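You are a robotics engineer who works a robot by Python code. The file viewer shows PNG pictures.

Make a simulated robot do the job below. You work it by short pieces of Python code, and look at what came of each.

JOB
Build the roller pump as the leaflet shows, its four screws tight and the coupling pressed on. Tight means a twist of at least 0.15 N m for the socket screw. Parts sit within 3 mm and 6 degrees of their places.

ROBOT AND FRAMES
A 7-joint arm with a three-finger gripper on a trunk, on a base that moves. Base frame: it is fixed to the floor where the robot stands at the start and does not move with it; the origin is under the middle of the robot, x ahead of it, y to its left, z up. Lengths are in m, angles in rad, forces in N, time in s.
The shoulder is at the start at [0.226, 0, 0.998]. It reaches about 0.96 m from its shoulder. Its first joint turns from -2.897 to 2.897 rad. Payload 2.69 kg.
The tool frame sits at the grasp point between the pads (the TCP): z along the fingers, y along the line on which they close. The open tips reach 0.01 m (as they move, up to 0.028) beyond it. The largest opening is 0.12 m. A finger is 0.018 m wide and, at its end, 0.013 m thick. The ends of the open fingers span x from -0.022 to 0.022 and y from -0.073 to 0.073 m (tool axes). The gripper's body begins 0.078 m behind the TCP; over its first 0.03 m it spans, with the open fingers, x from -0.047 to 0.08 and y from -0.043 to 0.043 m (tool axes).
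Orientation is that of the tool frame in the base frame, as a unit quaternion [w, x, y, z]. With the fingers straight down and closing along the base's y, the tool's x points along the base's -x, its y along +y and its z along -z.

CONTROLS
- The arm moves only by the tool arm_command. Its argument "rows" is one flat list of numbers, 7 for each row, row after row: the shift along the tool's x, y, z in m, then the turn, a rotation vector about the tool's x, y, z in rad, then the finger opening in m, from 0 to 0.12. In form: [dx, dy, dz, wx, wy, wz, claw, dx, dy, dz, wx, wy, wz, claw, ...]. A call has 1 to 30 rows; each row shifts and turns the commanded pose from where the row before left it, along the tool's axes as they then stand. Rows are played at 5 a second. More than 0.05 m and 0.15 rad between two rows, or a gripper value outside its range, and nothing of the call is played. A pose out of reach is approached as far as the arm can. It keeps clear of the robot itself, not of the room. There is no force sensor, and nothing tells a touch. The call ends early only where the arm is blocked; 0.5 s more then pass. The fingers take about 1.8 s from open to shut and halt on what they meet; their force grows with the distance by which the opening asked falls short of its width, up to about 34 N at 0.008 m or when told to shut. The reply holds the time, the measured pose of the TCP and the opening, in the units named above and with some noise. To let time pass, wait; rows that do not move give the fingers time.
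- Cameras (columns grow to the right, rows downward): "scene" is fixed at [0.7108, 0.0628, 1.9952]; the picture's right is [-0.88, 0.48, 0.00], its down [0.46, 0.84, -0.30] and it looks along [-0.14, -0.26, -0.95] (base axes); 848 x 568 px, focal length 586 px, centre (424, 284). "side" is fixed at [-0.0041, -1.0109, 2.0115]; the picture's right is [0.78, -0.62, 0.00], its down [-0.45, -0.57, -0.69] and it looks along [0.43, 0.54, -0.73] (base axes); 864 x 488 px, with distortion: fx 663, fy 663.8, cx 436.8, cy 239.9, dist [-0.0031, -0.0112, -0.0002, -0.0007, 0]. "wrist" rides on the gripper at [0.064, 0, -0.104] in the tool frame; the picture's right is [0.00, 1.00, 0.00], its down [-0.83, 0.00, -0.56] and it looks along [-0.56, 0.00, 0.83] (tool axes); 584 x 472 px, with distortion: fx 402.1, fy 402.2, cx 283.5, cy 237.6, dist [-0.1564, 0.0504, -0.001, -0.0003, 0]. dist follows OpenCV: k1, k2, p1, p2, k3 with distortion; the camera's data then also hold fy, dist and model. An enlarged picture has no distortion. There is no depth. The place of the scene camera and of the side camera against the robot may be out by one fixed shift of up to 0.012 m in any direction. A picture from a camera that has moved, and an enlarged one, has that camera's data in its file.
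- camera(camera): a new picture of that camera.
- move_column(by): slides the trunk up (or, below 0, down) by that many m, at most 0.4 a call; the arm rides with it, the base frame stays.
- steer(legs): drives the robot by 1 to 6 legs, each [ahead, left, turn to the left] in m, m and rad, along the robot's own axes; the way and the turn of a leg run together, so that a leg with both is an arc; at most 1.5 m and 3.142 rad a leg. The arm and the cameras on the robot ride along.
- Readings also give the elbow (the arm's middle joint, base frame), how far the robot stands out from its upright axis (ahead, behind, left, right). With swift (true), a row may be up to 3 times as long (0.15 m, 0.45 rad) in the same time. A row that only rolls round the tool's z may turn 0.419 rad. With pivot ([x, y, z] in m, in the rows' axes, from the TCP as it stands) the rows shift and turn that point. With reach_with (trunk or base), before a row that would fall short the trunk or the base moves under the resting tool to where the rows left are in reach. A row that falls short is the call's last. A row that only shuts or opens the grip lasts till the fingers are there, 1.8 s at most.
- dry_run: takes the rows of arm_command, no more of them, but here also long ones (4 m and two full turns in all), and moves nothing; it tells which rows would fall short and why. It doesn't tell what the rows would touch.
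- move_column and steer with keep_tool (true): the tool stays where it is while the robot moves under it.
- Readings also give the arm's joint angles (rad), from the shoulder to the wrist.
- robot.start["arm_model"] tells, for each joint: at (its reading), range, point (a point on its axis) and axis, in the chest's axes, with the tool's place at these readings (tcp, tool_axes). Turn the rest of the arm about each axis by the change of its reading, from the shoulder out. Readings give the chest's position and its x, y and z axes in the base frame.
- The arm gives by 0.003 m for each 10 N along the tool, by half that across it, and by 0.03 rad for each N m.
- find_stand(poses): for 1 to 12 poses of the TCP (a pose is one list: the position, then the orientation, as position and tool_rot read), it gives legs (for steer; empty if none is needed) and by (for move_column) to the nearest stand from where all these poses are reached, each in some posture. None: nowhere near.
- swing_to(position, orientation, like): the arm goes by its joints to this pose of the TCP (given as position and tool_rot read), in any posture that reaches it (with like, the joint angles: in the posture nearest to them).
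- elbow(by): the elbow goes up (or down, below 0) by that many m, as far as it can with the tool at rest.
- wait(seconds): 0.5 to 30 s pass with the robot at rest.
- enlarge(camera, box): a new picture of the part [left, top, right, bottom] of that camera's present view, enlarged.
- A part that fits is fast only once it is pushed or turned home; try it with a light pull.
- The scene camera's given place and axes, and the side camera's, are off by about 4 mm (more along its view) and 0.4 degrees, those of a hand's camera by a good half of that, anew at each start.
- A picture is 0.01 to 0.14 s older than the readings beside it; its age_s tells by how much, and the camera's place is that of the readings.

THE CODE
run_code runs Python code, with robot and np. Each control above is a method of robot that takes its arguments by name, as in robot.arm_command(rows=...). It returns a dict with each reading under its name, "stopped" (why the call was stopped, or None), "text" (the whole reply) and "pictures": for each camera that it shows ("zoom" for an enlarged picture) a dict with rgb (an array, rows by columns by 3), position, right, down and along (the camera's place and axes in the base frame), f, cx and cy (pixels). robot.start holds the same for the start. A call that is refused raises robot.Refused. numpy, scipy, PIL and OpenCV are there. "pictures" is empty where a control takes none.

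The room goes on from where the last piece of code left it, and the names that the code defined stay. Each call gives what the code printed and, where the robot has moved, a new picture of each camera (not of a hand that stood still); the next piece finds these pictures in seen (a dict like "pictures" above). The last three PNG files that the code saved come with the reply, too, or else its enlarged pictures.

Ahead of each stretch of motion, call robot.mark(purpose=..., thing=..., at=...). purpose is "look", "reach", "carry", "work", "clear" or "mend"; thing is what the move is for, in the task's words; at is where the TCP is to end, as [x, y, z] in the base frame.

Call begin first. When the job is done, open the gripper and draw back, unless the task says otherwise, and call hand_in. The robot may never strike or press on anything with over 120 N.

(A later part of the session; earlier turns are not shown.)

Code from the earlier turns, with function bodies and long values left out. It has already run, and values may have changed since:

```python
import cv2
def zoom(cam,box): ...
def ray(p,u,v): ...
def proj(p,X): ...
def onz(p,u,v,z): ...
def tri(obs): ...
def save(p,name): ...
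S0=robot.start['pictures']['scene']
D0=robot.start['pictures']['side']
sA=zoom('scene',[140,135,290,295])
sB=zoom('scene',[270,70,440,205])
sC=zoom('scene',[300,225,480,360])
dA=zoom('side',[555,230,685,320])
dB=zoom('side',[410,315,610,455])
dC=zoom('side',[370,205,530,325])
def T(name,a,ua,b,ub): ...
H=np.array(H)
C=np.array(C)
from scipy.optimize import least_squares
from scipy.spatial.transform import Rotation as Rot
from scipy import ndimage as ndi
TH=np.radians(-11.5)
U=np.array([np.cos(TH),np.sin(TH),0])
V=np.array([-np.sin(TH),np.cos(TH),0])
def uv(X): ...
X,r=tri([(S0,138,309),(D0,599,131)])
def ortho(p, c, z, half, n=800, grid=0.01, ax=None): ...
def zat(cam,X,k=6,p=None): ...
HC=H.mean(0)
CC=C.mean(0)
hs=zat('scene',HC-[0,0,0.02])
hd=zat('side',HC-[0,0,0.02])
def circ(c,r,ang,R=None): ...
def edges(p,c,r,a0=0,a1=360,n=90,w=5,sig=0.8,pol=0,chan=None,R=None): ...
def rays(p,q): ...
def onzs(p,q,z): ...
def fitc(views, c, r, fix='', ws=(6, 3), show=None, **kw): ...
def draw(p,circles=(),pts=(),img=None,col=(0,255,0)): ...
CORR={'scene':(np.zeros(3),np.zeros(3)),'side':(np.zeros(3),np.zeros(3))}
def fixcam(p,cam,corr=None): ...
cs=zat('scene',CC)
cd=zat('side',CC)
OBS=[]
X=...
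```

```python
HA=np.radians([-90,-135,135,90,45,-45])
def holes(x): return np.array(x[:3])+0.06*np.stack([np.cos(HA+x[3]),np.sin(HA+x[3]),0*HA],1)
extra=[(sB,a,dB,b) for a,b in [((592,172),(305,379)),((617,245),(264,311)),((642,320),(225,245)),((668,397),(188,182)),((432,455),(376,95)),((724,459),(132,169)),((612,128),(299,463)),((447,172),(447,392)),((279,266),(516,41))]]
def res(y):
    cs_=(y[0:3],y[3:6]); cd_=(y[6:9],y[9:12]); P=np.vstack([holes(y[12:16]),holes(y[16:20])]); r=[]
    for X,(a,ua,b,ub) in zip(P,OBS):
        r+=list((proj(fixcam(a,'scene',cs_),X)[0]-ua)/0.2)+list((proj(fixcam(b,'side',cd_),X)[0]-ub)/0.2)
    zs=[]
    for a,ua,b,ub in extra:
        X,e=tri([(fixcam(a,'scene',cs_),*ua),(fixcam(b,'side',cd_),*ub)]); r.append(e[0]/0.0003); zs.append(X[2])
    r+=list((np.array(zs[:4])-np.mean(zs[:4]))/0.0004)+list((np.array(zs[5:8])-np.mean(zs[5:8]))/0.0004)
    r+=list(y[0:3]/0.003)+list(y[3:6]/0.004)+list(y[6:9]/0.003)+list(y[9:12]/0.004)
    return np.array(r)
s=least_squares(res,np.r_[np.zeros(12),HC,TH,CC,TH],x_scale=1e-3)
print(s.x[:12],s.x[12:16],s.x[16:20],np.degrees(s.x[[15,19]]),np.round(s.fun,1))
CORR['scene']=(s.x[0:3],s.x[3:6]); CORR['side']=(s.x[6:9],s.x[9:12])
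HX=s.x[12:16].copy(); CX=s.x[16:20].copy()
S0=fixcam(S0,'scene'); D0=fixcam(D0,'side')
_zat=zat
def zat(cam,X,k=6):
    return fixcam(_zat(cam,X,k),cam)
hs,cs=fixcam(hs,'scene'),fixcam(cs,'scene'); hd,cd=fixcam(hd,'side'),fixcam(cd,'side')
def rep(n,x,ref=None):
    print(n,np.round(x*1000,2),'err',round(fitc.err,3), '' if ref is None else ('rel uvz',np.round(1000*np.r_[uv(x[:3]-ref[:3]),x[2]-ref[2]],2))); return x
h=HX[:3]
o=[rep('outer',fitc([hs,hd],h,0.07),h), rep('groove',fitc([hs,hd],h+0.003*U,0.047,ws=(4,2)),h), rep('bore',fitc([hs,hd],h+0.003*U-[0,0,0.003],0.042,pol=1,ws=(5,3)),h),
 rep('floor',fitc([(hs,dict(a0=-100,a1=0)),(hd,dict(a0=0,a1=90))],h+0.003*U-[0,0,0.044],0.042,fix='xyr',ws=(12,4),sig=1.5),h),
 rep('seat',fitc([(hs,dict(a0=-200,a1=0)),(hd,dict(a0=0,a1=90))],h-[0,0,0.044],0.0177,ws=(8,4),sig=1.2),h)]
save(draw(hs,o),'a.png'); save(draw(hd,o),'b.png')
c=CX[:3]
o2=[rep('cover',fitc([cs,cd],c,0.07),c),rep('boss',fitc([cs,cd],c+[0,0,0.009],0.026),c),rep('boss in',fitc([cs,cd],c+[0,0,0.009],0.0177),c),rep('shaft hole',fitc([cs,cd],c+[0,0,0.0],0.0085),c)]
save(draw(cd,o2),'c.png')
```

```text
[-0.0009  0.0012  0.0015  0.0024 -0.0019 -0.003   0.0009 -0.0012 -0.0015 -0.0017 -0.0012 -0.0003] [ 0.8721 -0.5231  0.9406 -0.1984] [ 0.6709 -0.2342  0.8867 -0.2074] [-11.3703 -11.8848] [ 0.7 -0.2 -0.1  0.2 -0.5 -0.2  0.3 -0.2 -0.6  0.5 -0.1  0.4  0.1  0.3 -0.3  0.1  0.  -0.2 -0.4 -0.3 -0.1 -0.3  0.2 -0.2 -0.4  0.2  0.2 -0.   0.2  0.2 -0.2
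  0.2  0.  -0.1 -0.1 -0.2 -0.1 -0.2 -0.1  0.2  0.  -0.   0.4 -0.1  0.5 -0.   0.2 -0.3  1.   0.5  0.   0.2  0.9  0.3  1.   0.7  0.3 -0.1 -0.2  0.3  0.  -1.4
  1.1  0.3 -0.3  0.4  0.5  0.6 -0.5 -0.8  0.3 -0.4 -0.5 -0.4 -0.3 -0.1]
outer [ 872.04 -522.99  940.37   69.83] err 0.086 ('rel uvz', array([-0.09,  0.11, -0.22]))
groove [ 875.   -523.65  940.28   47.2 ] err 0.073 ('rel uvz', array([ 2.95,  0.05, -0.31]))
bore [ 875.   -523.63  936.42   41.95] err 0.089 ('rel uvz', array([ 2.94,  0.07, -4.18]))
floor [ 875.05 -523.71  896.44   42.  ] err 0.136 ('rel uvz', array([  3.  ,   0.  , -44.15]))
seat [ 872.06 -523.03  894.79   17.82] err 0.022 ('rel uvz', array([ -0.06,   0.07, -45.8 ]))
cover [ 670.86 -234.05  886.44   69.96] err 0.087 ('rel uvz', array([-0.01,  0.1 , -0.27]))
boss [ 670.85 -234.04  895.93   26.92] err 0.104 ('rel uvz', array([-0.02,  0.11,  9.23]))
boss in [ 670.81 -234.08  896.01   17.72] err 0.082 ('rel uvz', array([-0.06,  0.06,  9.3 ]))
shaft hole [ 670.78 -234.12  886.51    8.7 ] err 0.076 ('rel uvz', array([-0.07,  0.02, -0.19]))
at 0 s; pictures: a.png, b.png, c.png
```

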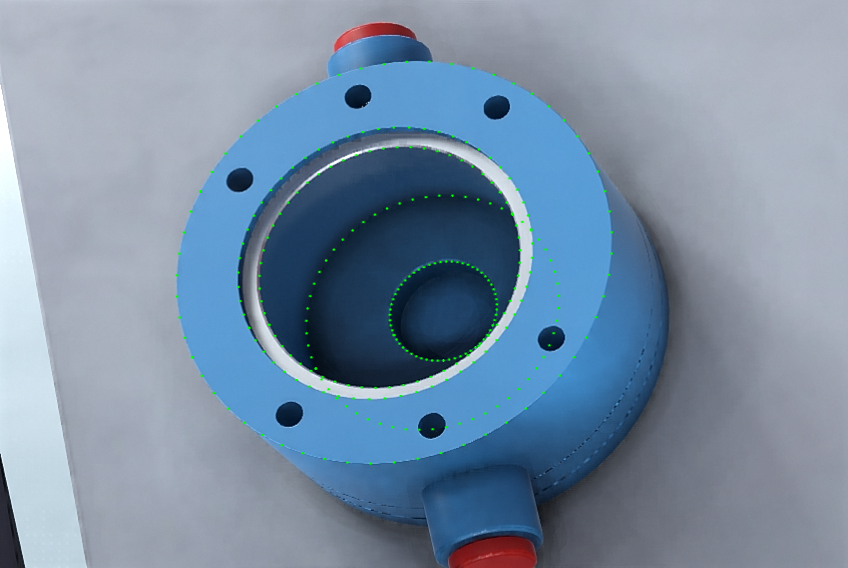

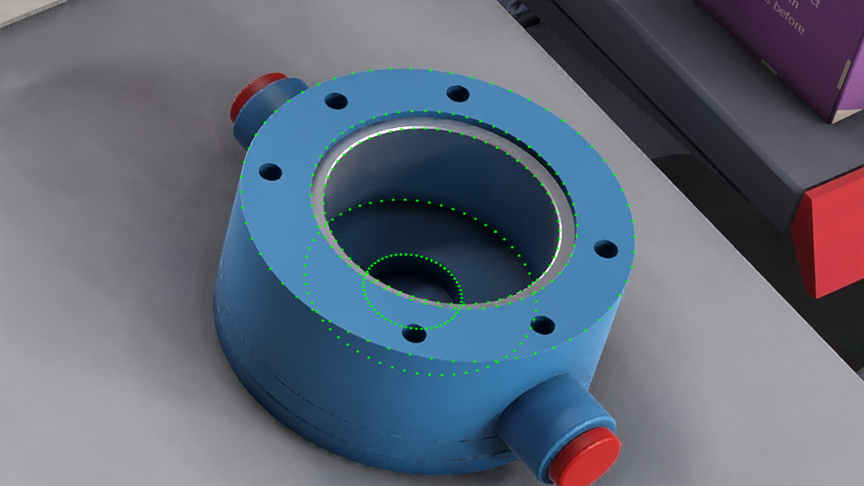

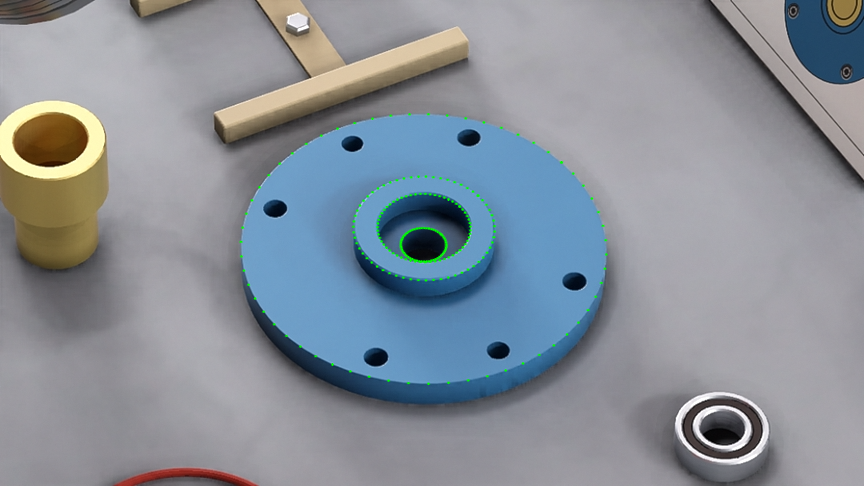

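```python
def pair(X,k=6): return zat('scene',X,k),zat('side',X,k)
def crop(p,X,half=90,up=3):
    u,v=proj(p,X)[0]; M=np.array([[up,0,(half-u)*up],[0,up,(half-v)*up]],float)
    return cv2.warpAffine(p['rgb'],M,(2*half*up,2*half*up),flags=cv2.INTER_CUBIC)
def sub(p,X,half=90,up=3):
    u,v=proj(p,X)[0]; q=dict(p); q['rgb']=crop(p,X,half,up); q['f']=p['f']*up; q['cx']=(p['cx']+half-u)*up; q['cy']=(p['cy']+half-v)*up
    if 'fy' in p: q['fy']=p['fy']*up
    return q
B1,_=tri([(fixcam(sC,'scene'),144,156),(fixcam(dC,'side'),648,300)])
B2,_=tri([(fixcam(sA,'scene'),404,62),(D0,656,357)])
b1=pair(B1); b2=pair(B2)
xb1=rep('B1',fitc(b1,B1,0.0165,ws=(5,3),pol=1)) 
xb1=rep('B1 seal out',fitc(b1,B1,0.0148,ws=(4,2),pol=1)); xb2=rep('B2 seal out',fitc(b2,B2,0.0148,ws=(6,4,2),pol=1))
rep('B1 seal in',fitc(b1,xb1[:3],0.0102,ws=(4,2),pol=-1)); rep('B2 seal in',fitc(b2,xb2[:3],0.0102,ws=(4,2),pol=-1))
save(np.vstack([np.hstack([draw(sub(p,x[:3],70,3),[x]) for p in b]) for b,x in((b1,xb1),(b2,xb2))]),'a.png')
RT,_=tri([(fixcam(sB,'scene'),279,266),(fixcam(dB,'side'),516,41)])
r_=pair(RT-[0,0,0.05]); 
save(np.hstack([sub(p,RT-[0,0,0.055],180,2)['rgb'] for p in r_]),'b.png')
KH,_=tri([(fixcam(sB,'scene'),256,180),(fixcam(dB,'side'),613,309)])
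k_=pair(KH+[0,0,0.04]); save(np.hstack([sub(p,KH+[0,0,0.05],180,2)['rgb'] for p in k_]),'c.png')
print(RT,KH)
```

```text
B1 [ 699.46 -372.08  885.16   14.85] err 0.083 
B1 seal out [ 699.49 -372.05  885.07   14.81] err 0.094 
B2 seal out [ 802.74 -712.83  884.94   14.85] err 0.097 
B1 seal in [ 699.45 -371.98  885.18   10.81] err 0.134 
B2 seal in [ 802.71 -712.82  884.95   10.87] err 0.095 
[ 0.5898 -0.5621  1.0082] [ 0.5662 -0.6751  0.9091]
at 0 s; pictures: a.png, b.png, c.png
```

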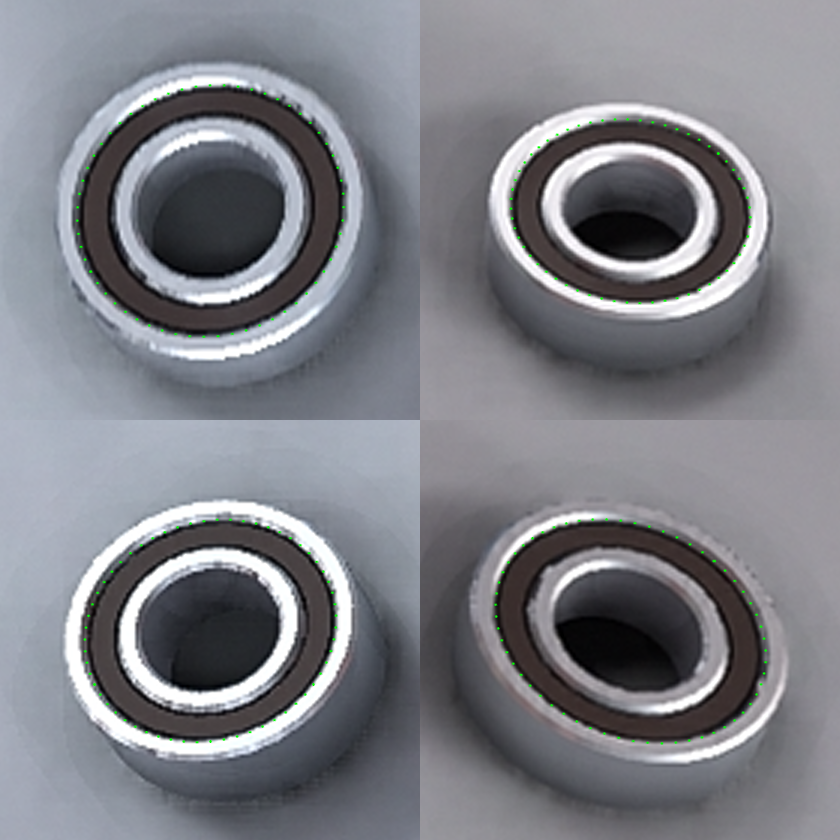

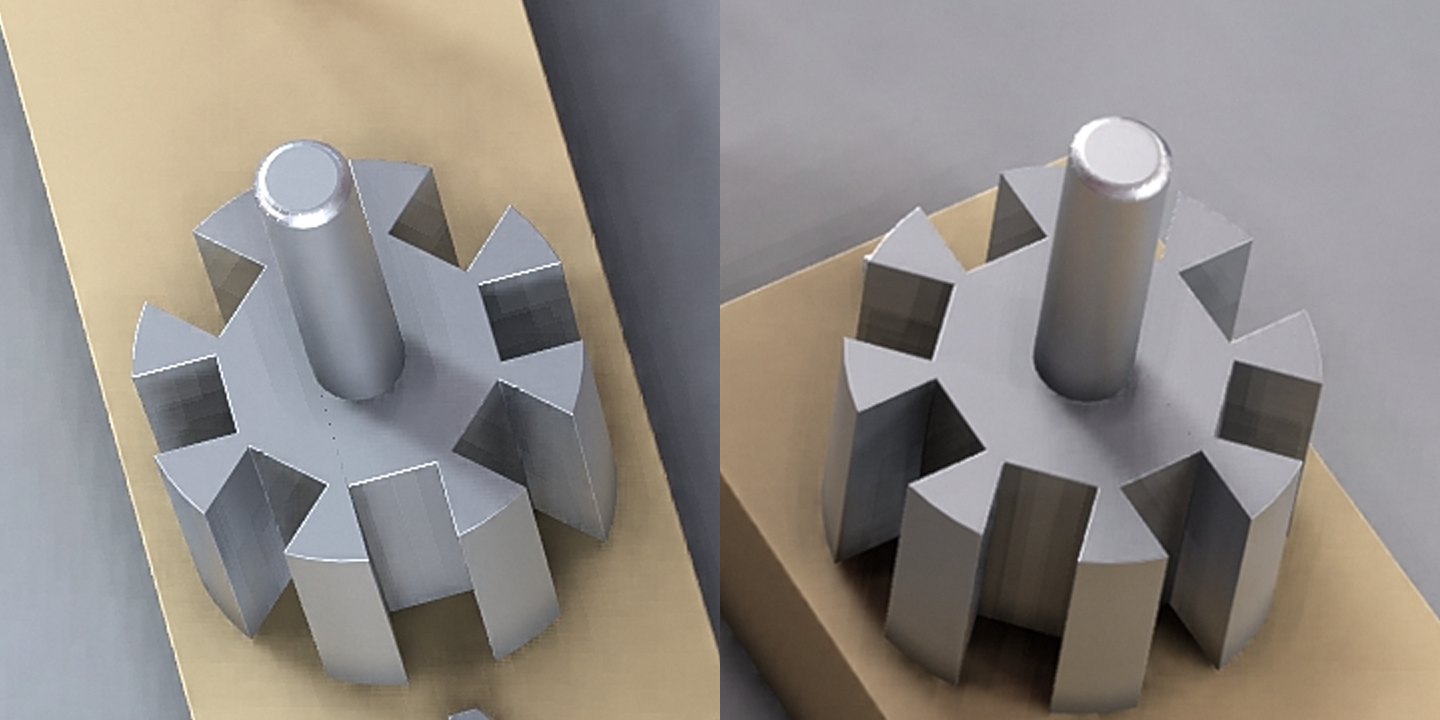

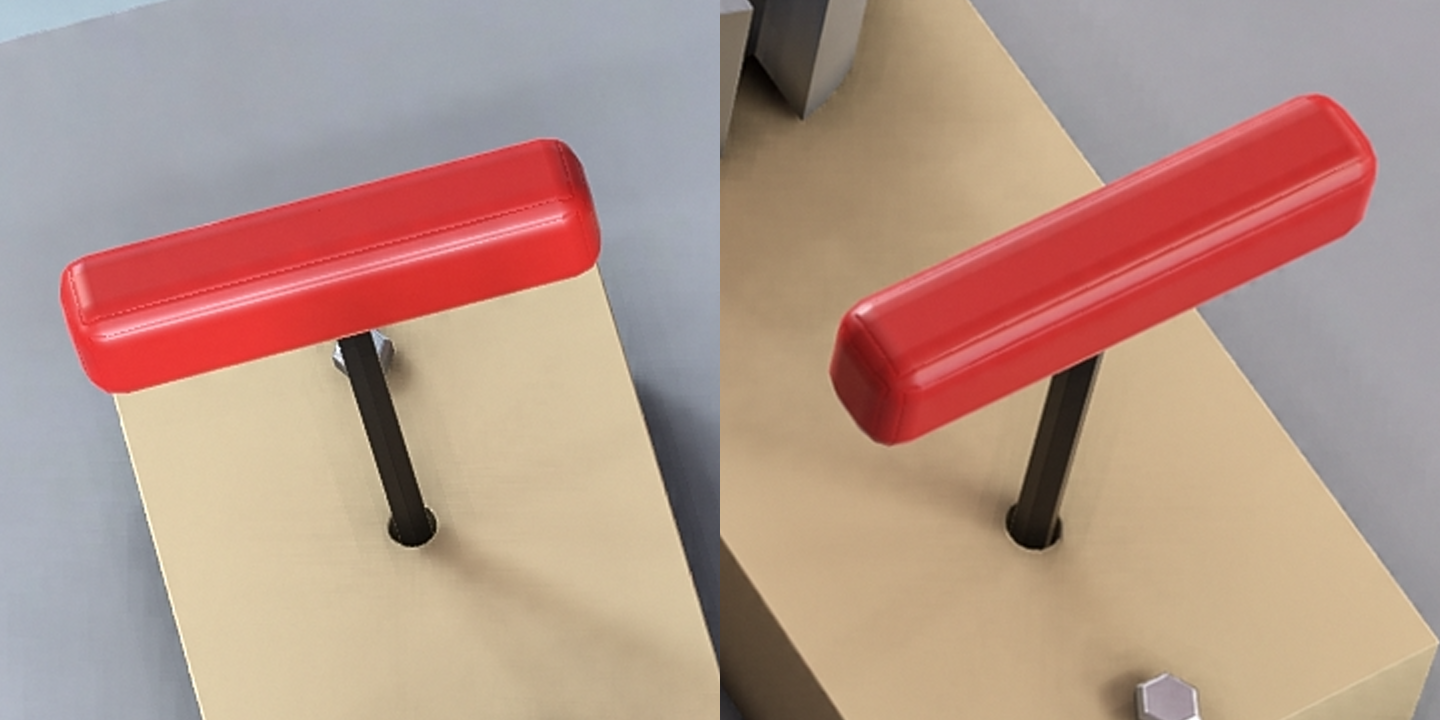

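```python
rs,rd=[sub(p,RT-[0,0,0.055],180,2) for p in r_]
def T2(n,a,ua,b,ub,ref=None):
    X,e=tri([(a,*ua),(b,*ub)]); print(n,np.round(X*1000,1),np.round(e[0]*1000,2), '' if ref is None else np.round(1000*np.r_[uv(X-ref),X[2]-ref[2]],1)); return X
xt=rep('rotor tip',fitc(r_,RT,0.006,ws=(3,2)))
X=T2('tooth',rs,(511,207),rd,(980-720,532),xt[:3])
X=T2('tooth',rs,(562,263),rd,(910-720,484),xt[:3])
X=T2('tooth',rs,(583,341),rd,(858-720,411),xt[:3])
X=T2('tooth bottom',rs,(606,542),rd,(836-720,562),xt[:3])
zr=0.9553
save(np.hstack([ortho(p,xt,zr,0.045,700,0.005) for p in r_]),'a.png')
ks,kd=[sub(p,KH+[0,0,0.05],180,2) for p in k_]
ka=T2('key end',ks,(555,148),kd,(855-720,318),KH); kb=T2('key end',ks,(84,318),kd,(1345-720,156),KH)
SP,_=tri([(fixcam(sB,'scene'),617,245),(fixcam(dB,'side'),264,311)])
s_=pair(SP+[0.02,0.02,0])
save(np.hstack([sub(p,SP+[0.03,0.03,-0.005],200,2)['rgb'] for p in s_]),'b.png')
CP,_=tri([(fixcam(sC,'scene'),629,432),(fixcam(dC,'side'),194,106)])
c_=pair(CP); xc=rep('coupling in',fitc(c_,CP,0.0105,ws=(5,3))); xc2=rep('coupling out',fitc(c_,xc[:3],0.0165,ws=(5,3)))
save(np.hstack([draw(sub(p,CP-[0,0,0.02],110,3),[xc,xc2,[*xc[:2],0.8745,0.0125]]) for p in c_]),'c.png')
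```

```text
rotor tip [ 590.53 -562.59 1008.84    6.22] err 0.137 
tooth [ 554.8 -575.7  953.6] 0.06 [-32.4 -20.  -55.2]
tooth [ 552.2 -562.2  953.5] 0.3 [-37.6  -7.3 -55.4]
tooth [ 555.5 -547.2  953.3] 0.01 [-37.4   8.1 -55.6]
tooth bottom [ 561.7 -542.2  898. ] 0.04 [ -32.3   14.2 -110.9]
key end [ 524.4 -664.4 1001.8] 2.06 [-43.1   2.2  92.6]
key end [ 607.1 -684.8  987.6] 0.22 [42.  -1.3 78.4]
coupling in [ 568.36 -136.16  931.06   11.09] err 0.433 
coupling out [ 568.66 -135.65  930.78   14.32] err 0.104
at 0 s; pictures: a.png, b.png, c.png
```

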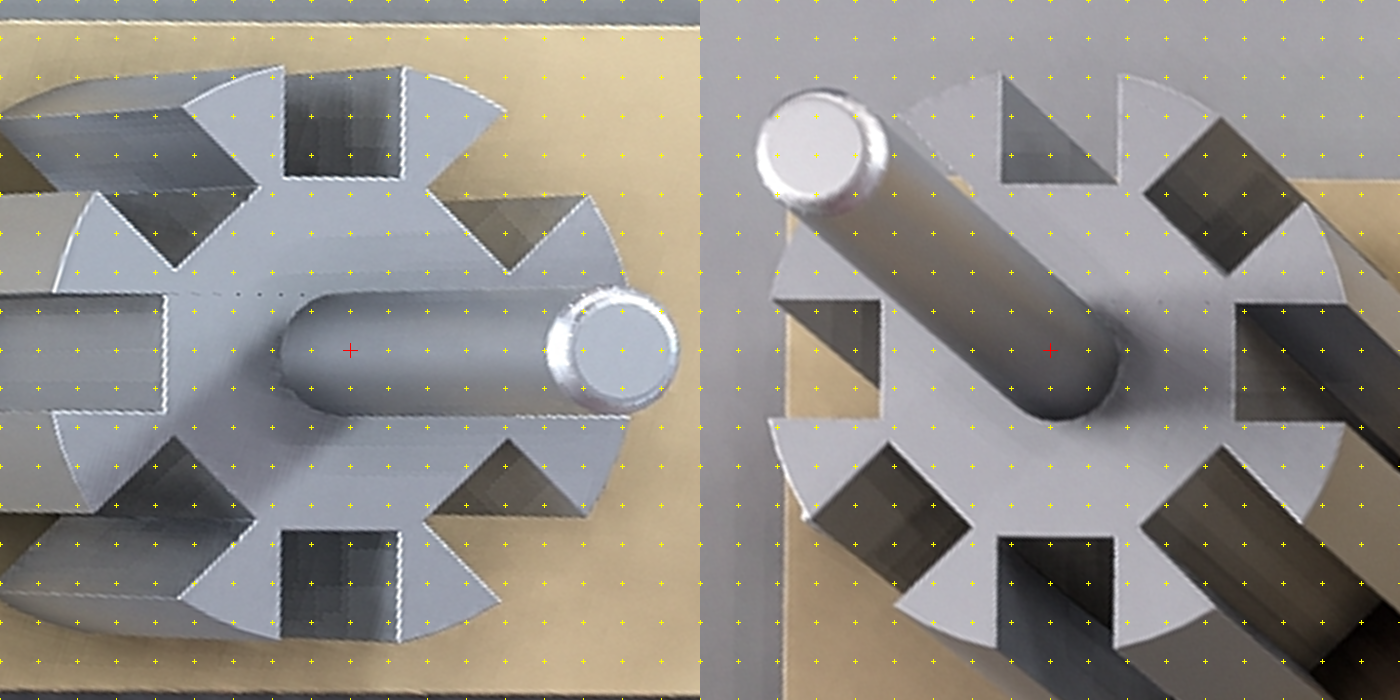

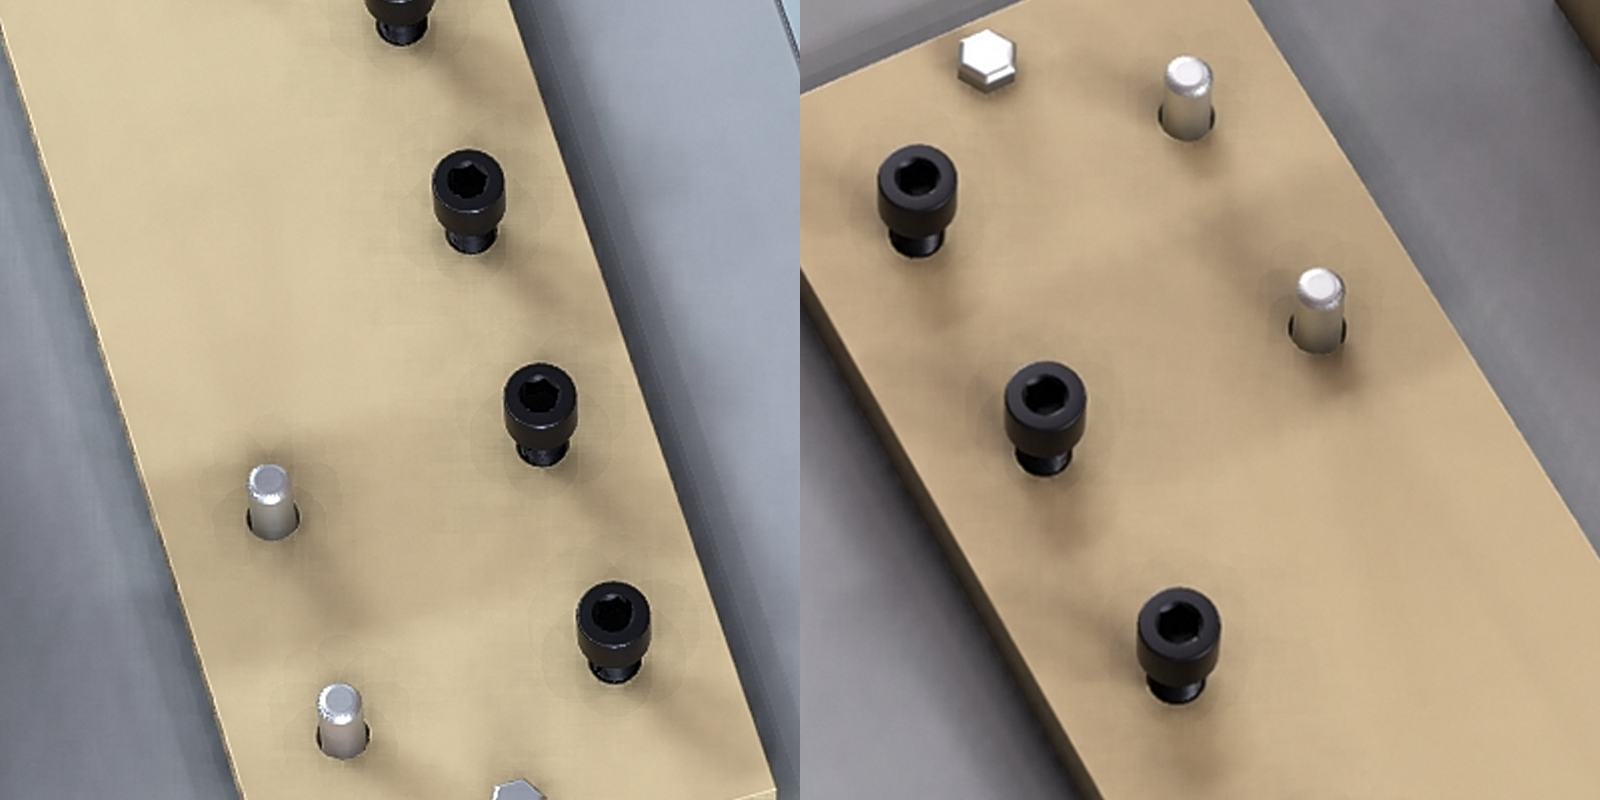

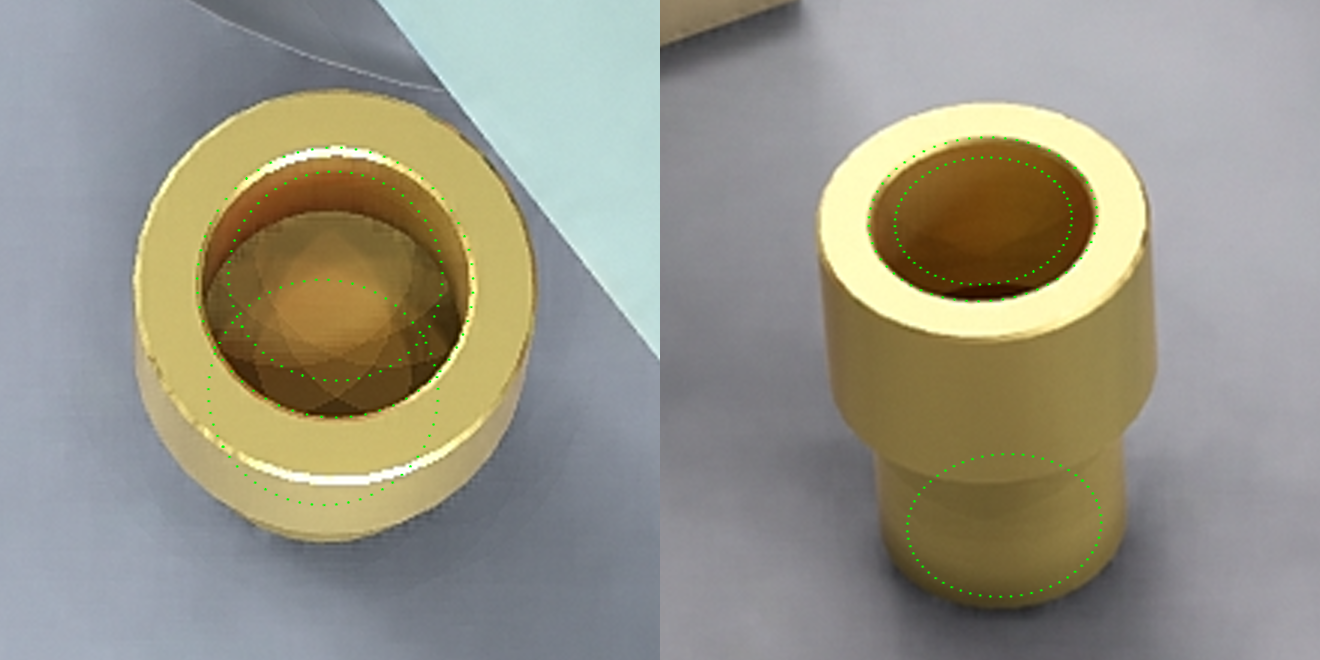

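```python
import time
def Rdown(yaw):
    # fingers down; yaw=0: tool x = -base x, tool y = +base y
    return Rot.from_euler('z',yaw)*Rot.from_matrix(np.diag([-1.,1,-1]))
def q_of(R): x,y,z,w=R.as_quat(); return [float(w),float(x),float(y),float(z)]
def R_of(q): return Rot.from_quat([q[1],q[2],q[3],q[0]])
def P(u,v,z): return u*U+v*V+np.array([0,0,z])
def pose(X,yaw=TH): return [*map(float,X),*q_of(Rdown(yaw))]
pts=[P(0.929,-0.538,0.90),P(0.959,-0.339,1.08),P(1.0,-0.381,1.09),P(0.525,-0.37,0.92),P(0.55,-0.17,0.89),P(0.51,0.26,0.92),P(0.584,-0.02,0.92),P(0.55,-0.17,1.0),P(0.525,-0.37,1.0)]
t=time.time(); r=robot.find_stand(poses=[pose(X) for X in pts]); print(r,time.time()-t)
p0=np.array(robot.start['position']); R0=R_of(robot.start['tool_rot'])
def row(p0,R0,p1,R1,g): return [*R0.inv().apply(p1-p0),*(R0.inv()*R1).as_rotvec(),g]
t=time.time(); r=robot.dry_run(rows=[float(x) for x in row(p0,R0,np.array([0.85,-0.15,1.05]),Rdown(0),0.05)]); print(r,time.time()-t)
r=robot.dry_run(rows=[float(x) for x in row(p0,R0,np.array([0.40,0,0.9]),Rdown(0),0.05)]); print(r)
```

```text
{'stopped': None, 'text': 'legs: None\nby: None', 'legs': None, 'by': None, 'pictures': {}} 0.2908623218536377
{'stopped': None, 'text': 'every row is in reach', 'every row is in reach': '', 'pictures': {}} 0.16823577880859375
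{'stopped': None, 'text': 'would fall short: row 1 (row 1: joint 4 at its end (1 is at the shoulder); short by 0.083 m and 0.0 rad; the last pose is in reach with the trunk moved by -0.1 m; with reach_with the robot looks for a place from which the rows are in reach)', 'would fall short': 'row 1 (row 1: joint 4 at its end (1 is at the shoulder); short by 0.083 m and 0.0 rad; the last pose is in reach with the trunk moved by -0.1 m; with reach_with the robot looks for a place from which the rows are in reach)', 'pictures': {}}
at 0 s; pictures: scene, wrist, side
```

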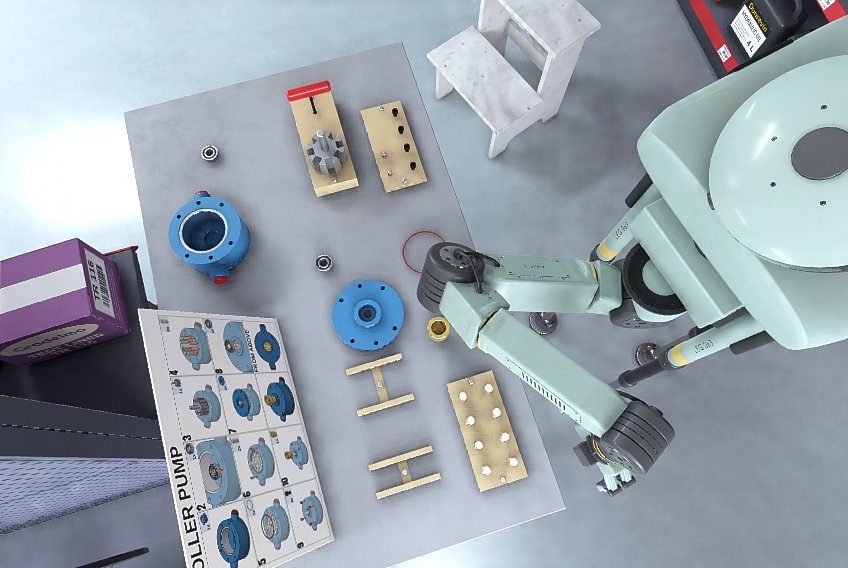

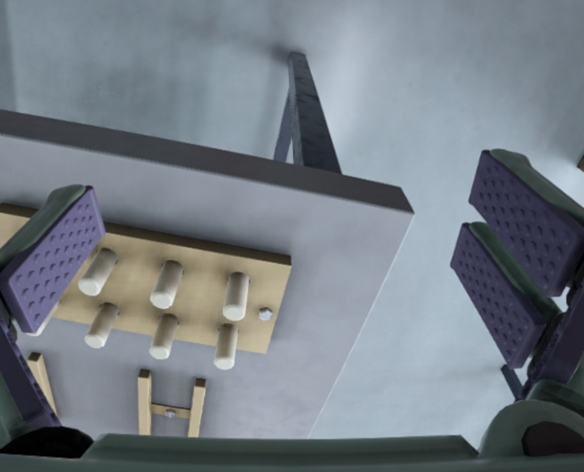

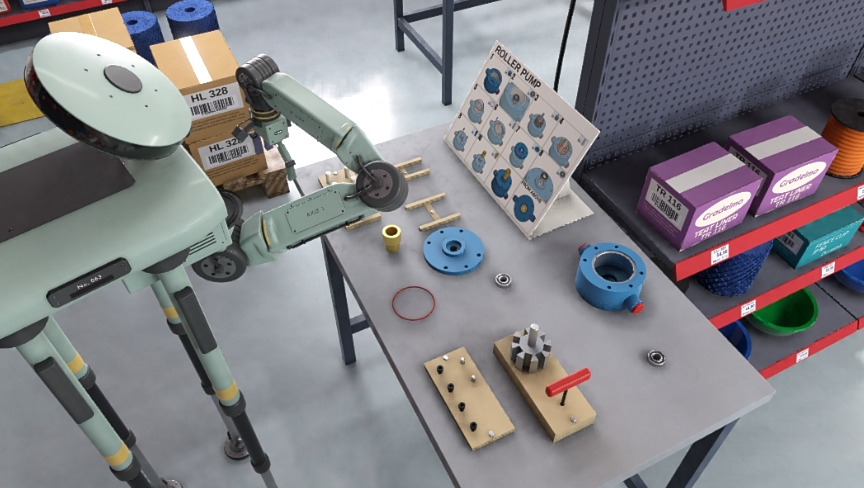

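```python
def dry(path,p=None,R=None):
    p=p0 if p is None else p; R=R0 if R is None else R; rows=[]
    for X,Rr in path:
        rows+=row(p,R,np.array(X),Rr,0.05); p=np.array(X); R=Rr
    return robot.dry_run(rows=[float(x) for x in rows])['text']
sh=np.array([0.226,0,0])
import re
for z in (0.9,0.98,1.05):
  for a in (-70,-40,0,40,70):
    out=[]
    d=np.array([np.cos(np.radians(a)),np.sin(np.radians(a)),0])
    via=[(np.array([0.65,0.1,1.0]),Rdown(0)),(sh+0.45*(d+[1,0,0])/np.linalg.norm(d+[1,0,0])+[0,0,1.0],Rdown(0)),(sh+0.45*d+[0,0,z],Rdown(0))]
    for rr in (0.15,0.80):
        t=dry(via+[(sh+rr*d+[0,0,z],Rdown(0))])
        m=re.search(r'\(row (\d): (.*?); short by ([\d.]+)',t)
        out.append((m.group(1),m.group(2)[:28],round(rr+float(m.group(3))*(1 if rr<0.4 else -1),3)) if m else t[:80])
    print(z,a,out)
```

```text
0.9 -70 [('3', 'joint 6, 7 at its end (1 is ', 0.28), ('3', 'joint 6, 7 at its end (1 is ', 0.67)]
0.9 -40 [('4', 'joint 4 at its end (1 is at ', 0.235), ('4', 'joint 7 at its end (1 is at ', 0.539)]
0.9 0 [('4', 'joint 4 at its end (1 is at ', 0.235), ('4', 'joint 7 at its end (1 is at ', 0.711)]
0.9 40 [('4', 'joint 4 at its end (1 is at ', 0.235), ('4', 'the arm is stretched', 0.71)]
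0.9 70 [('4', 'joint 4 at its end (1 is at ', 0.235), ('4', 'the arm is stretched', 0.71)]
0.98 -70 [('3', 'joint 6, 7 at its end (1 is ', 0.281), ('3', 'joint 6, 7 at its end (1 is ', 0.669)]
0.98 -40 [('4', 'joint 4 at its end (1 is at ', 0.163), ('4', 'joint 6, 7 at its end (1 is ', 0.535)]
0.98 0 [('4', 'joint 4 at its end (1 is at ', 0.163), ('4', 'joint 7 at its end (1 is at ', 0.689)]
0.98 40 [('4', 'joint 4 at its end (1 is at ', 0.163), ('4', 'the arm is stretched', 0.689)]
0.98 70 [('4', 'joint 4 at its end (1 is at ', 0.163), ('4', 'the arm is stretched', 0.689)]
1.05 -70 [('3', 'joint 6, 7 at its end (1 is ', 0.293), ('3', 'joint 6, 7 at its end (1 is ', 0.657)]
1.05 -40 [('4', 'the arm would meet the robot', 0.175), ('4', 'joint 6, 7 at its end (1 is ', 0.51)]
1.05 0 ['every row is in reach', ('4', 'joint 6, 7 at its end (1 is ', 0.663)]
1.05 40 ['every row is in reach', ('4', 'the arm is stretched', 0.663)]
1.05 70 ['every row is in reach', ('4', 'the arm is stretched', 0.663)]
at 0 s; pictures: scene, wrist, side
```

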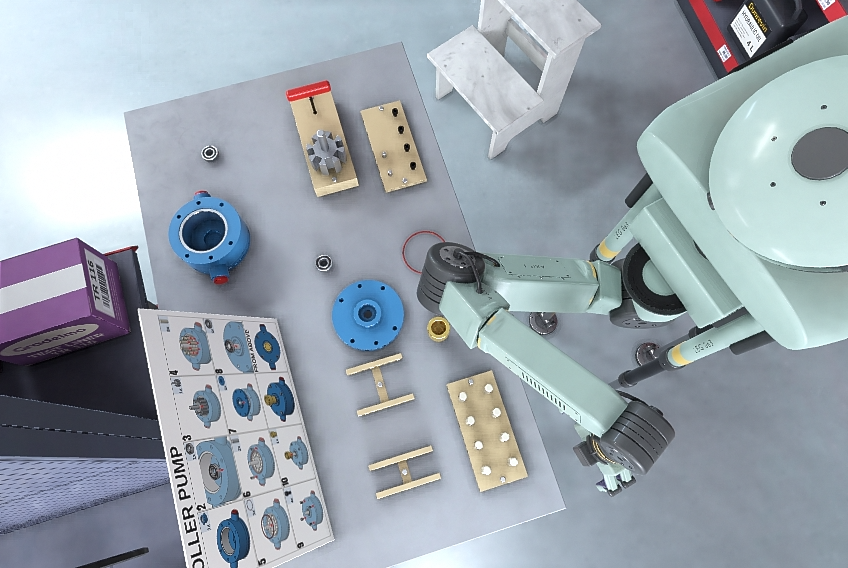

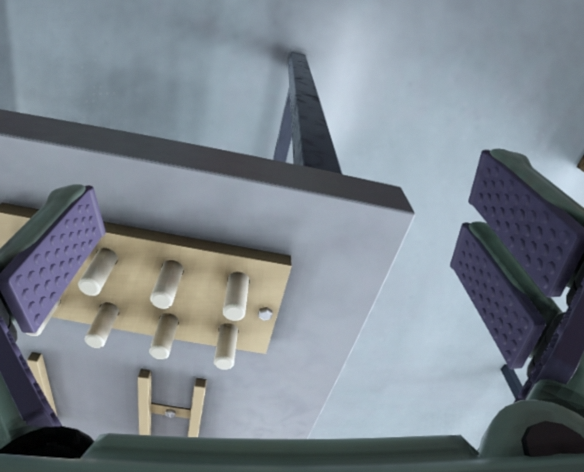

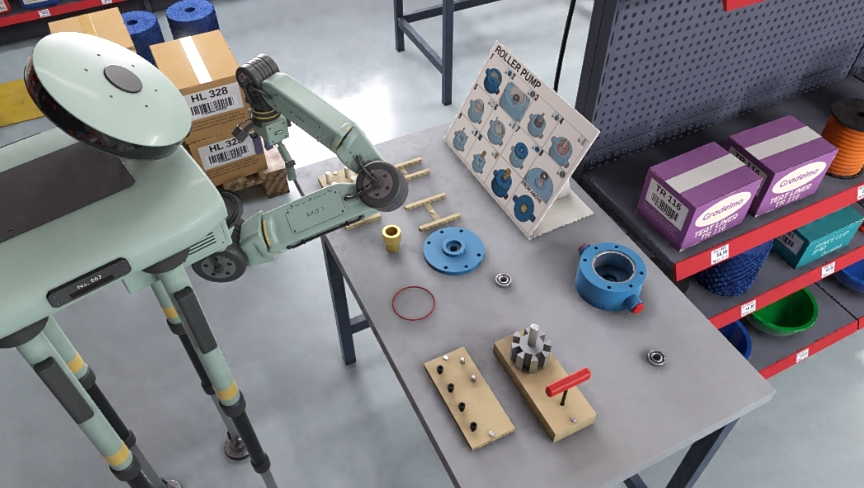

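```python
AM=robot.start['arm_model']; Q0=np.array(AM['at']); QR=np.array(AM['range']); AP=np.array(AM['point']); AX=np.array(AM['axis']); AX/=np.linalg.norm(AX,axis=1)[:,None]
def fk(q):
    R=np.eye(3); t=np.zeros(3); pts=[]
    for i in range(7):
        pts.append(R@AP[i]+t)
        Ri=Rot.from_rotvec(AX[i]*(q[i]-Q0[i])).as_matrix(); ti=AP[i]-Ri@AP[i]
        t=R@ti+t; R=R@Ri
    return R@np.array(AM['tcp'])+t, R@np.array(AM['tool_axes']).T, np.array(pts)
def ik(Xc,Rc,q0,wq=1e-3):
    def f(q):
        p,R,_=fk(q); return np.r_[(p-Xc),0.3*Rot.from_matrix(R@Rc.T).as_rotvec(),wq*(q-q0)]
    s=least_squares(f,np.clip(q0,QR[:,0]+1e-3,QR[:,1]-1e-3),bounds=(QR[:,0],QR[:,1])); return s.x,np.linalg.norm(s.fun[:6])
def Rphi(phi): return Rdown(TH+np.radians(phi)+np.pi)
print(Rphi(90).as_matrix()[:,0],V)
# O-ring in the side camera, rollers in the scene camera
ZT=0.8742
X=onz(fixcam(dC,'side'),284,398,ZT+0.0015); od=zat('side',X)
xo=rep('oring out',fitc([od],X,0.0465,fix='z',ws=(8,4,2),pol=1,chan=(-1,1,0))); xo2=rep('oring in',fitc([od],X,0.0435,fix='z',ws=(8,4,2),pol=-1,chan=(-1,1,0)))
print('oring uv',uv(xo[:3]))
sR=fixcam(zoom('scene',[435,360,545,500]),'scene')
RL=np.array([onz(sR,*p,ZT+0.048) for p in [(315,147),(419,115),(346,245),(451,212),(377,345),(484,311),(409,447),(518,412)]]); print(uv(RL))
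for n,X in [('H',HX[:3]),('C',CX[:3]),('B1',xb1[:3]),('B2',xb2[:3]),('rot',xt[:3]),('key',KH),('coup',xc2[:3]),('screw',SP)]: print(n,uv(X),X[2])
w0=robot.start['pictures']['wrist']
save(zoom('wrist',[400,130,584,420]),'a.png'); save(zoom('wrist',[0,170,160,460]),'b.png'); save(zoom('side',[235,105,315,180]),'c.png')
```

```text
[ 0.1994  0.9799 -0.    ] [0.1994 0.9799 0.    ]
oring out [ 509.18 -294.64  875.7    46.66] err 0.121 
oring in [ 509.15 -294.65  875.7    43.32] err 0.109 
oring uv [ 0.5577 -0.1872]
[[0.5805 0.1134]
 [0.5316 0.114 ]
 [0.5811 0.158 ]
 [0.5322 0.1585]
 [0.582  0.2024]
 [0.5327 0.2029]
 [0.5827 0.2466]
 [0.533  0.2471]]
H [ 0.9589 -0.3387] 0.9405915209814814
C [ 0.7041 -0.0957] 0.8867045085449997
B1 [ 0.7596 -0.2251] 0.8850668841523986
B2 [ 0.9287 -0.5385] 0.884944314815058
rot [ 0.6908 -0.4336] 1.0088409350190402
key [ 0.6895 -0.5487] 0.9091352279965559
coup [ 0.5843 -0.0196] 0.9307782814321832
screw [ 0.5251 -0.4618] 0.9024333398596107
at 0 s; pictures: a.png, b.png, c.png
```

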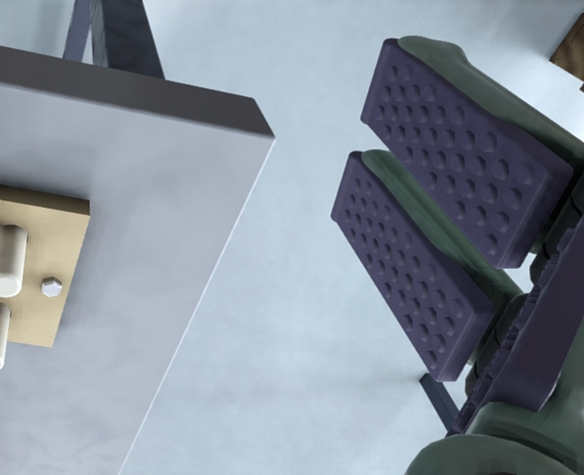

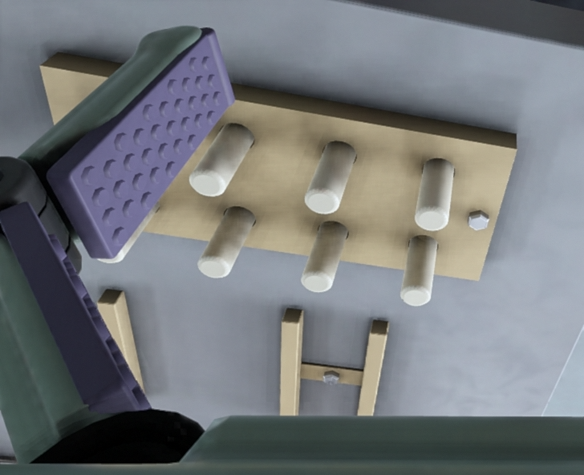

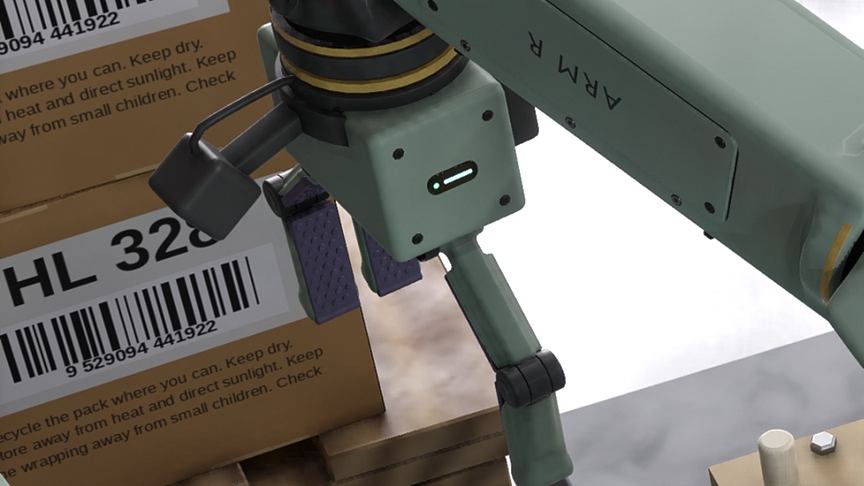

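```python
wa=zoom('wrist',[400,130,584,420]); wb=zoom('wrist',[0,170,160,460])
print({k:v for k,v in wa.items() if k!='rgb'})
WP=np.array([0.064,0,-0.104])
def frame(p):
    M=np.stack([p['right'],p['down'],p['along']],1); u_,_,v_=np.linalg.svd(M); return u_@v_
Mw=R0.inv().as_matrix()@frame(w0); print(Mw, R0.inv().apply(w0['position']-p0))
a_=np.arctan2(-Mw[0,2],Mw[2,2]); print(np.degrees(a_))
def intool(p,pos=WP,M=None):
    q={k:v for k,v in p.items()}; q['position']=np.array(pos); q['right'],q['down'],q['along']=(WM if M is None else M).T; return q
WM=np.array([[0,-np.cos(a_),-np.sin(a_)],[1,0,0],[0,-np.sin(a_),np.cos(a_)]])
def ony(p,u,v,y):
    o,d=ray(p,u,v); return o+d*(y-o[1])/d[1]
for px in [(388,39),(361,119),(562,178),(500,268),(351,152),(331,217),(484,308),(442,381)]: print(np.round(1000*ony(intool(wa),*px,0.06),1))
for px in [(214,29),(235,101),(62,180),(110,258)]: print(np.round(1000*ony(intool(wb),*px,-0.06),1))
```

```text
{'position': array([0.3893, 0.1697, 1.104 ]), 'right': array([-0.005 ,  1.    ,  0.0015]), 'down': array([0.8316, 0.0034, 0.5553]), 'along': array([ 0.5553,  0.004 , -0.8316]), 'f': 593.1, 'cx': 78.1, 'cy': 173.7, 'age_s': 0.028}
[[ 0.005  -0.8327 -0.5536]
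 [ 1.      0.0034  0.004 ]
 [-0.0015 -0.5537  0.8327]] [ 0.0641  0.0003 -0.1042]
33.6179915163388
[22.1 60.   6.1]
[ 4.  60.   7.2]
[ 22.8  60.  -43.1]
[  6.1  60.  -41.2]
[-4.2 60.   7.2]
[-22.5  60.    7.5]
[ -1.1  60.  -42. ]
[-18.6  60.  -41.5]
[  9.8 -60.    6.6]
[ -7.7 -60.    6.4]
[ 11.4 -60.  -42.6]
[ -4.9 -60.  -41.8]
at 0 s; pictures: 078_zoom.png, 079_zoom.png
```

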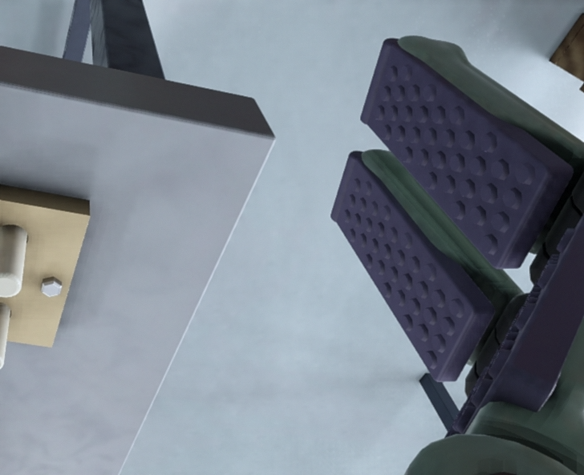

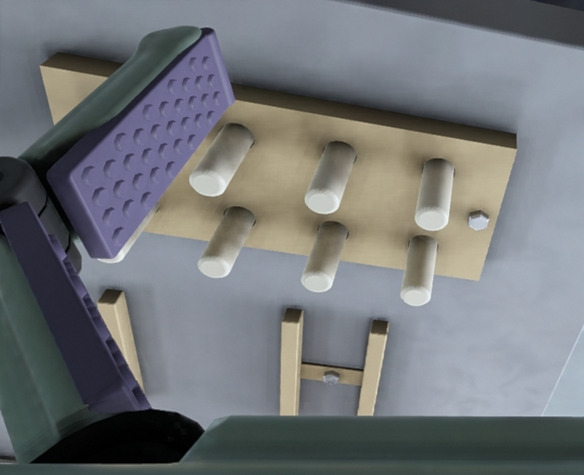

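```python
for i in range(3):
    r=robot.camera(camera='wrist'); print({k:v for k,v in r.items() if k not in('pictures',)}); p=r['pictures']['wrist']; print(p['position'],p['right'],p['down'])
def test(su,sv,hd,seq,dz=0):
    # stand with the shoulder at (su,sv), heading hd (deg, table frame); express targets as if the robot stood at the start
    Rb=Rot.from_euler('z',TH+np.radians(hd)); b=P(su,sv,0)-Rb.apply([0.226,0,0])
    out=[]; path=[(np.array([0.62,0.05,1.05]),Rphi(90+11.5))]
    for n,u,v,z,phi in seq:
        X=Rb.inv().apply(P(u,v,z-dz)-b); R=Rb.inv()*Rphi(phi)
        t=dry([path[0],(np.array([X[0],X[1],max(X[2],1.02-dz)]),R),(X,R)])
        if 'every' not in t: out.append(n+': '+t[18:110])
    return uv(b),out
seq=[('B2',0.929,-0.538,0.90,90),('H',0.959,-0.339,0.92,90),('Hhi',0.959,-0.339,1.07,0),('rot',0.691,-0.434,1.0,0),('rol',0.533,0.247,0.93,0),('or',0.558,-0.187,0.895,0),('dow',0.575,-0.37,0.915,-90),('scr',0.525,-0.37,0.92,-90),('far',1.0,-0.381,0.99,-90),('farkey',1.0,-0.381,1.08,0),('key',0.69,-0.549,1.0,0),('coup',0.584,-0.02,0.93,0)]
for st in [(0.345,-0.25,0),(0.38,-0.2,0),(0.36,-0.33,0),(0.40,-0.12,0)]:
    print(st,*test(*st,seq),sep='\n  ')
```

```text
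{'stopped': None, 'text': 'taken', 'taken': ''}
[0.3893 0.1697 1.104 ] [-0.005   1.      0.0015] [0.8316 0.0034 0.5553]
{'stopped': None, 'text': 'taken', 'taken': ''}
[0.3893 0.1697 1.104 ] [-0.005   1.      0.0015] [0.8316 0.0034 0.5553]
{'stopped': None, 'text': 'taken', 'taken': ''}
[0.3893 0.1697 1.104 ] [-0.005   1.      0.0015] [0.8316 0.0034 0.5553]
(0.345, -0.25, 0)
  [ 0.119 -0.25 ]
  ['or: row 3 (row 3: joint 4 at its end (1 is at the shoulder); short by 0.025 m and 0.0 rad; the l', 'scr: row 3 (row 3: joint 4 at its end (1 is at the shoulder); short by 0.008 m and 0.0 rad; the l', 'farkey: row 2, 3 (row 2: joint 6 at its end (1 is at the shoulder); short by 0.019 m and 0.087 rad; ']
(0.38, -0.2, 0)
  [ 0.154 -0.2  ]
  ['or: row 3 (row 3: joint 4 at its end (1 is at the shoulder); short by 0.074 m and 0.0 rad; the l']
(0.36, -0.33, 0)
  [ 0.134 -0.33 ]
  ['dow: row 3 (row 3: joint 4 at its end (1 is at the shoulder); short by 0.01 m and 0.0 rad; the la', 'scr: row 3 (row 3: joint 4 at its end (1 is at the shoulder); short by 0.057 m and 0.0 rad; the l']
(0.4, -0.12, 0)
  [ 0.174 -0.12 ]
  ['or: row 3 (row 3: joint 4 at its end (1 is at the shoulder); short by 0.08 m and 0.0 rad; the la', "scr: row 2, 3 (row 2: the arm would meet the robot's body; short by 0.044 m and 0.349 rad; anothe", 'farkey: row 2, 3 (row 2: joint 6 at its end (1 is at the shoulder); short by 0.005 m and 0.017 rad; ', 'coup: row 3 (row 3: joint 4 at its end (1 is at the shoulder); short by 0.008 m and 0.0 rad; the l']
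at 0 s; pictures: scene, wrist, side
```

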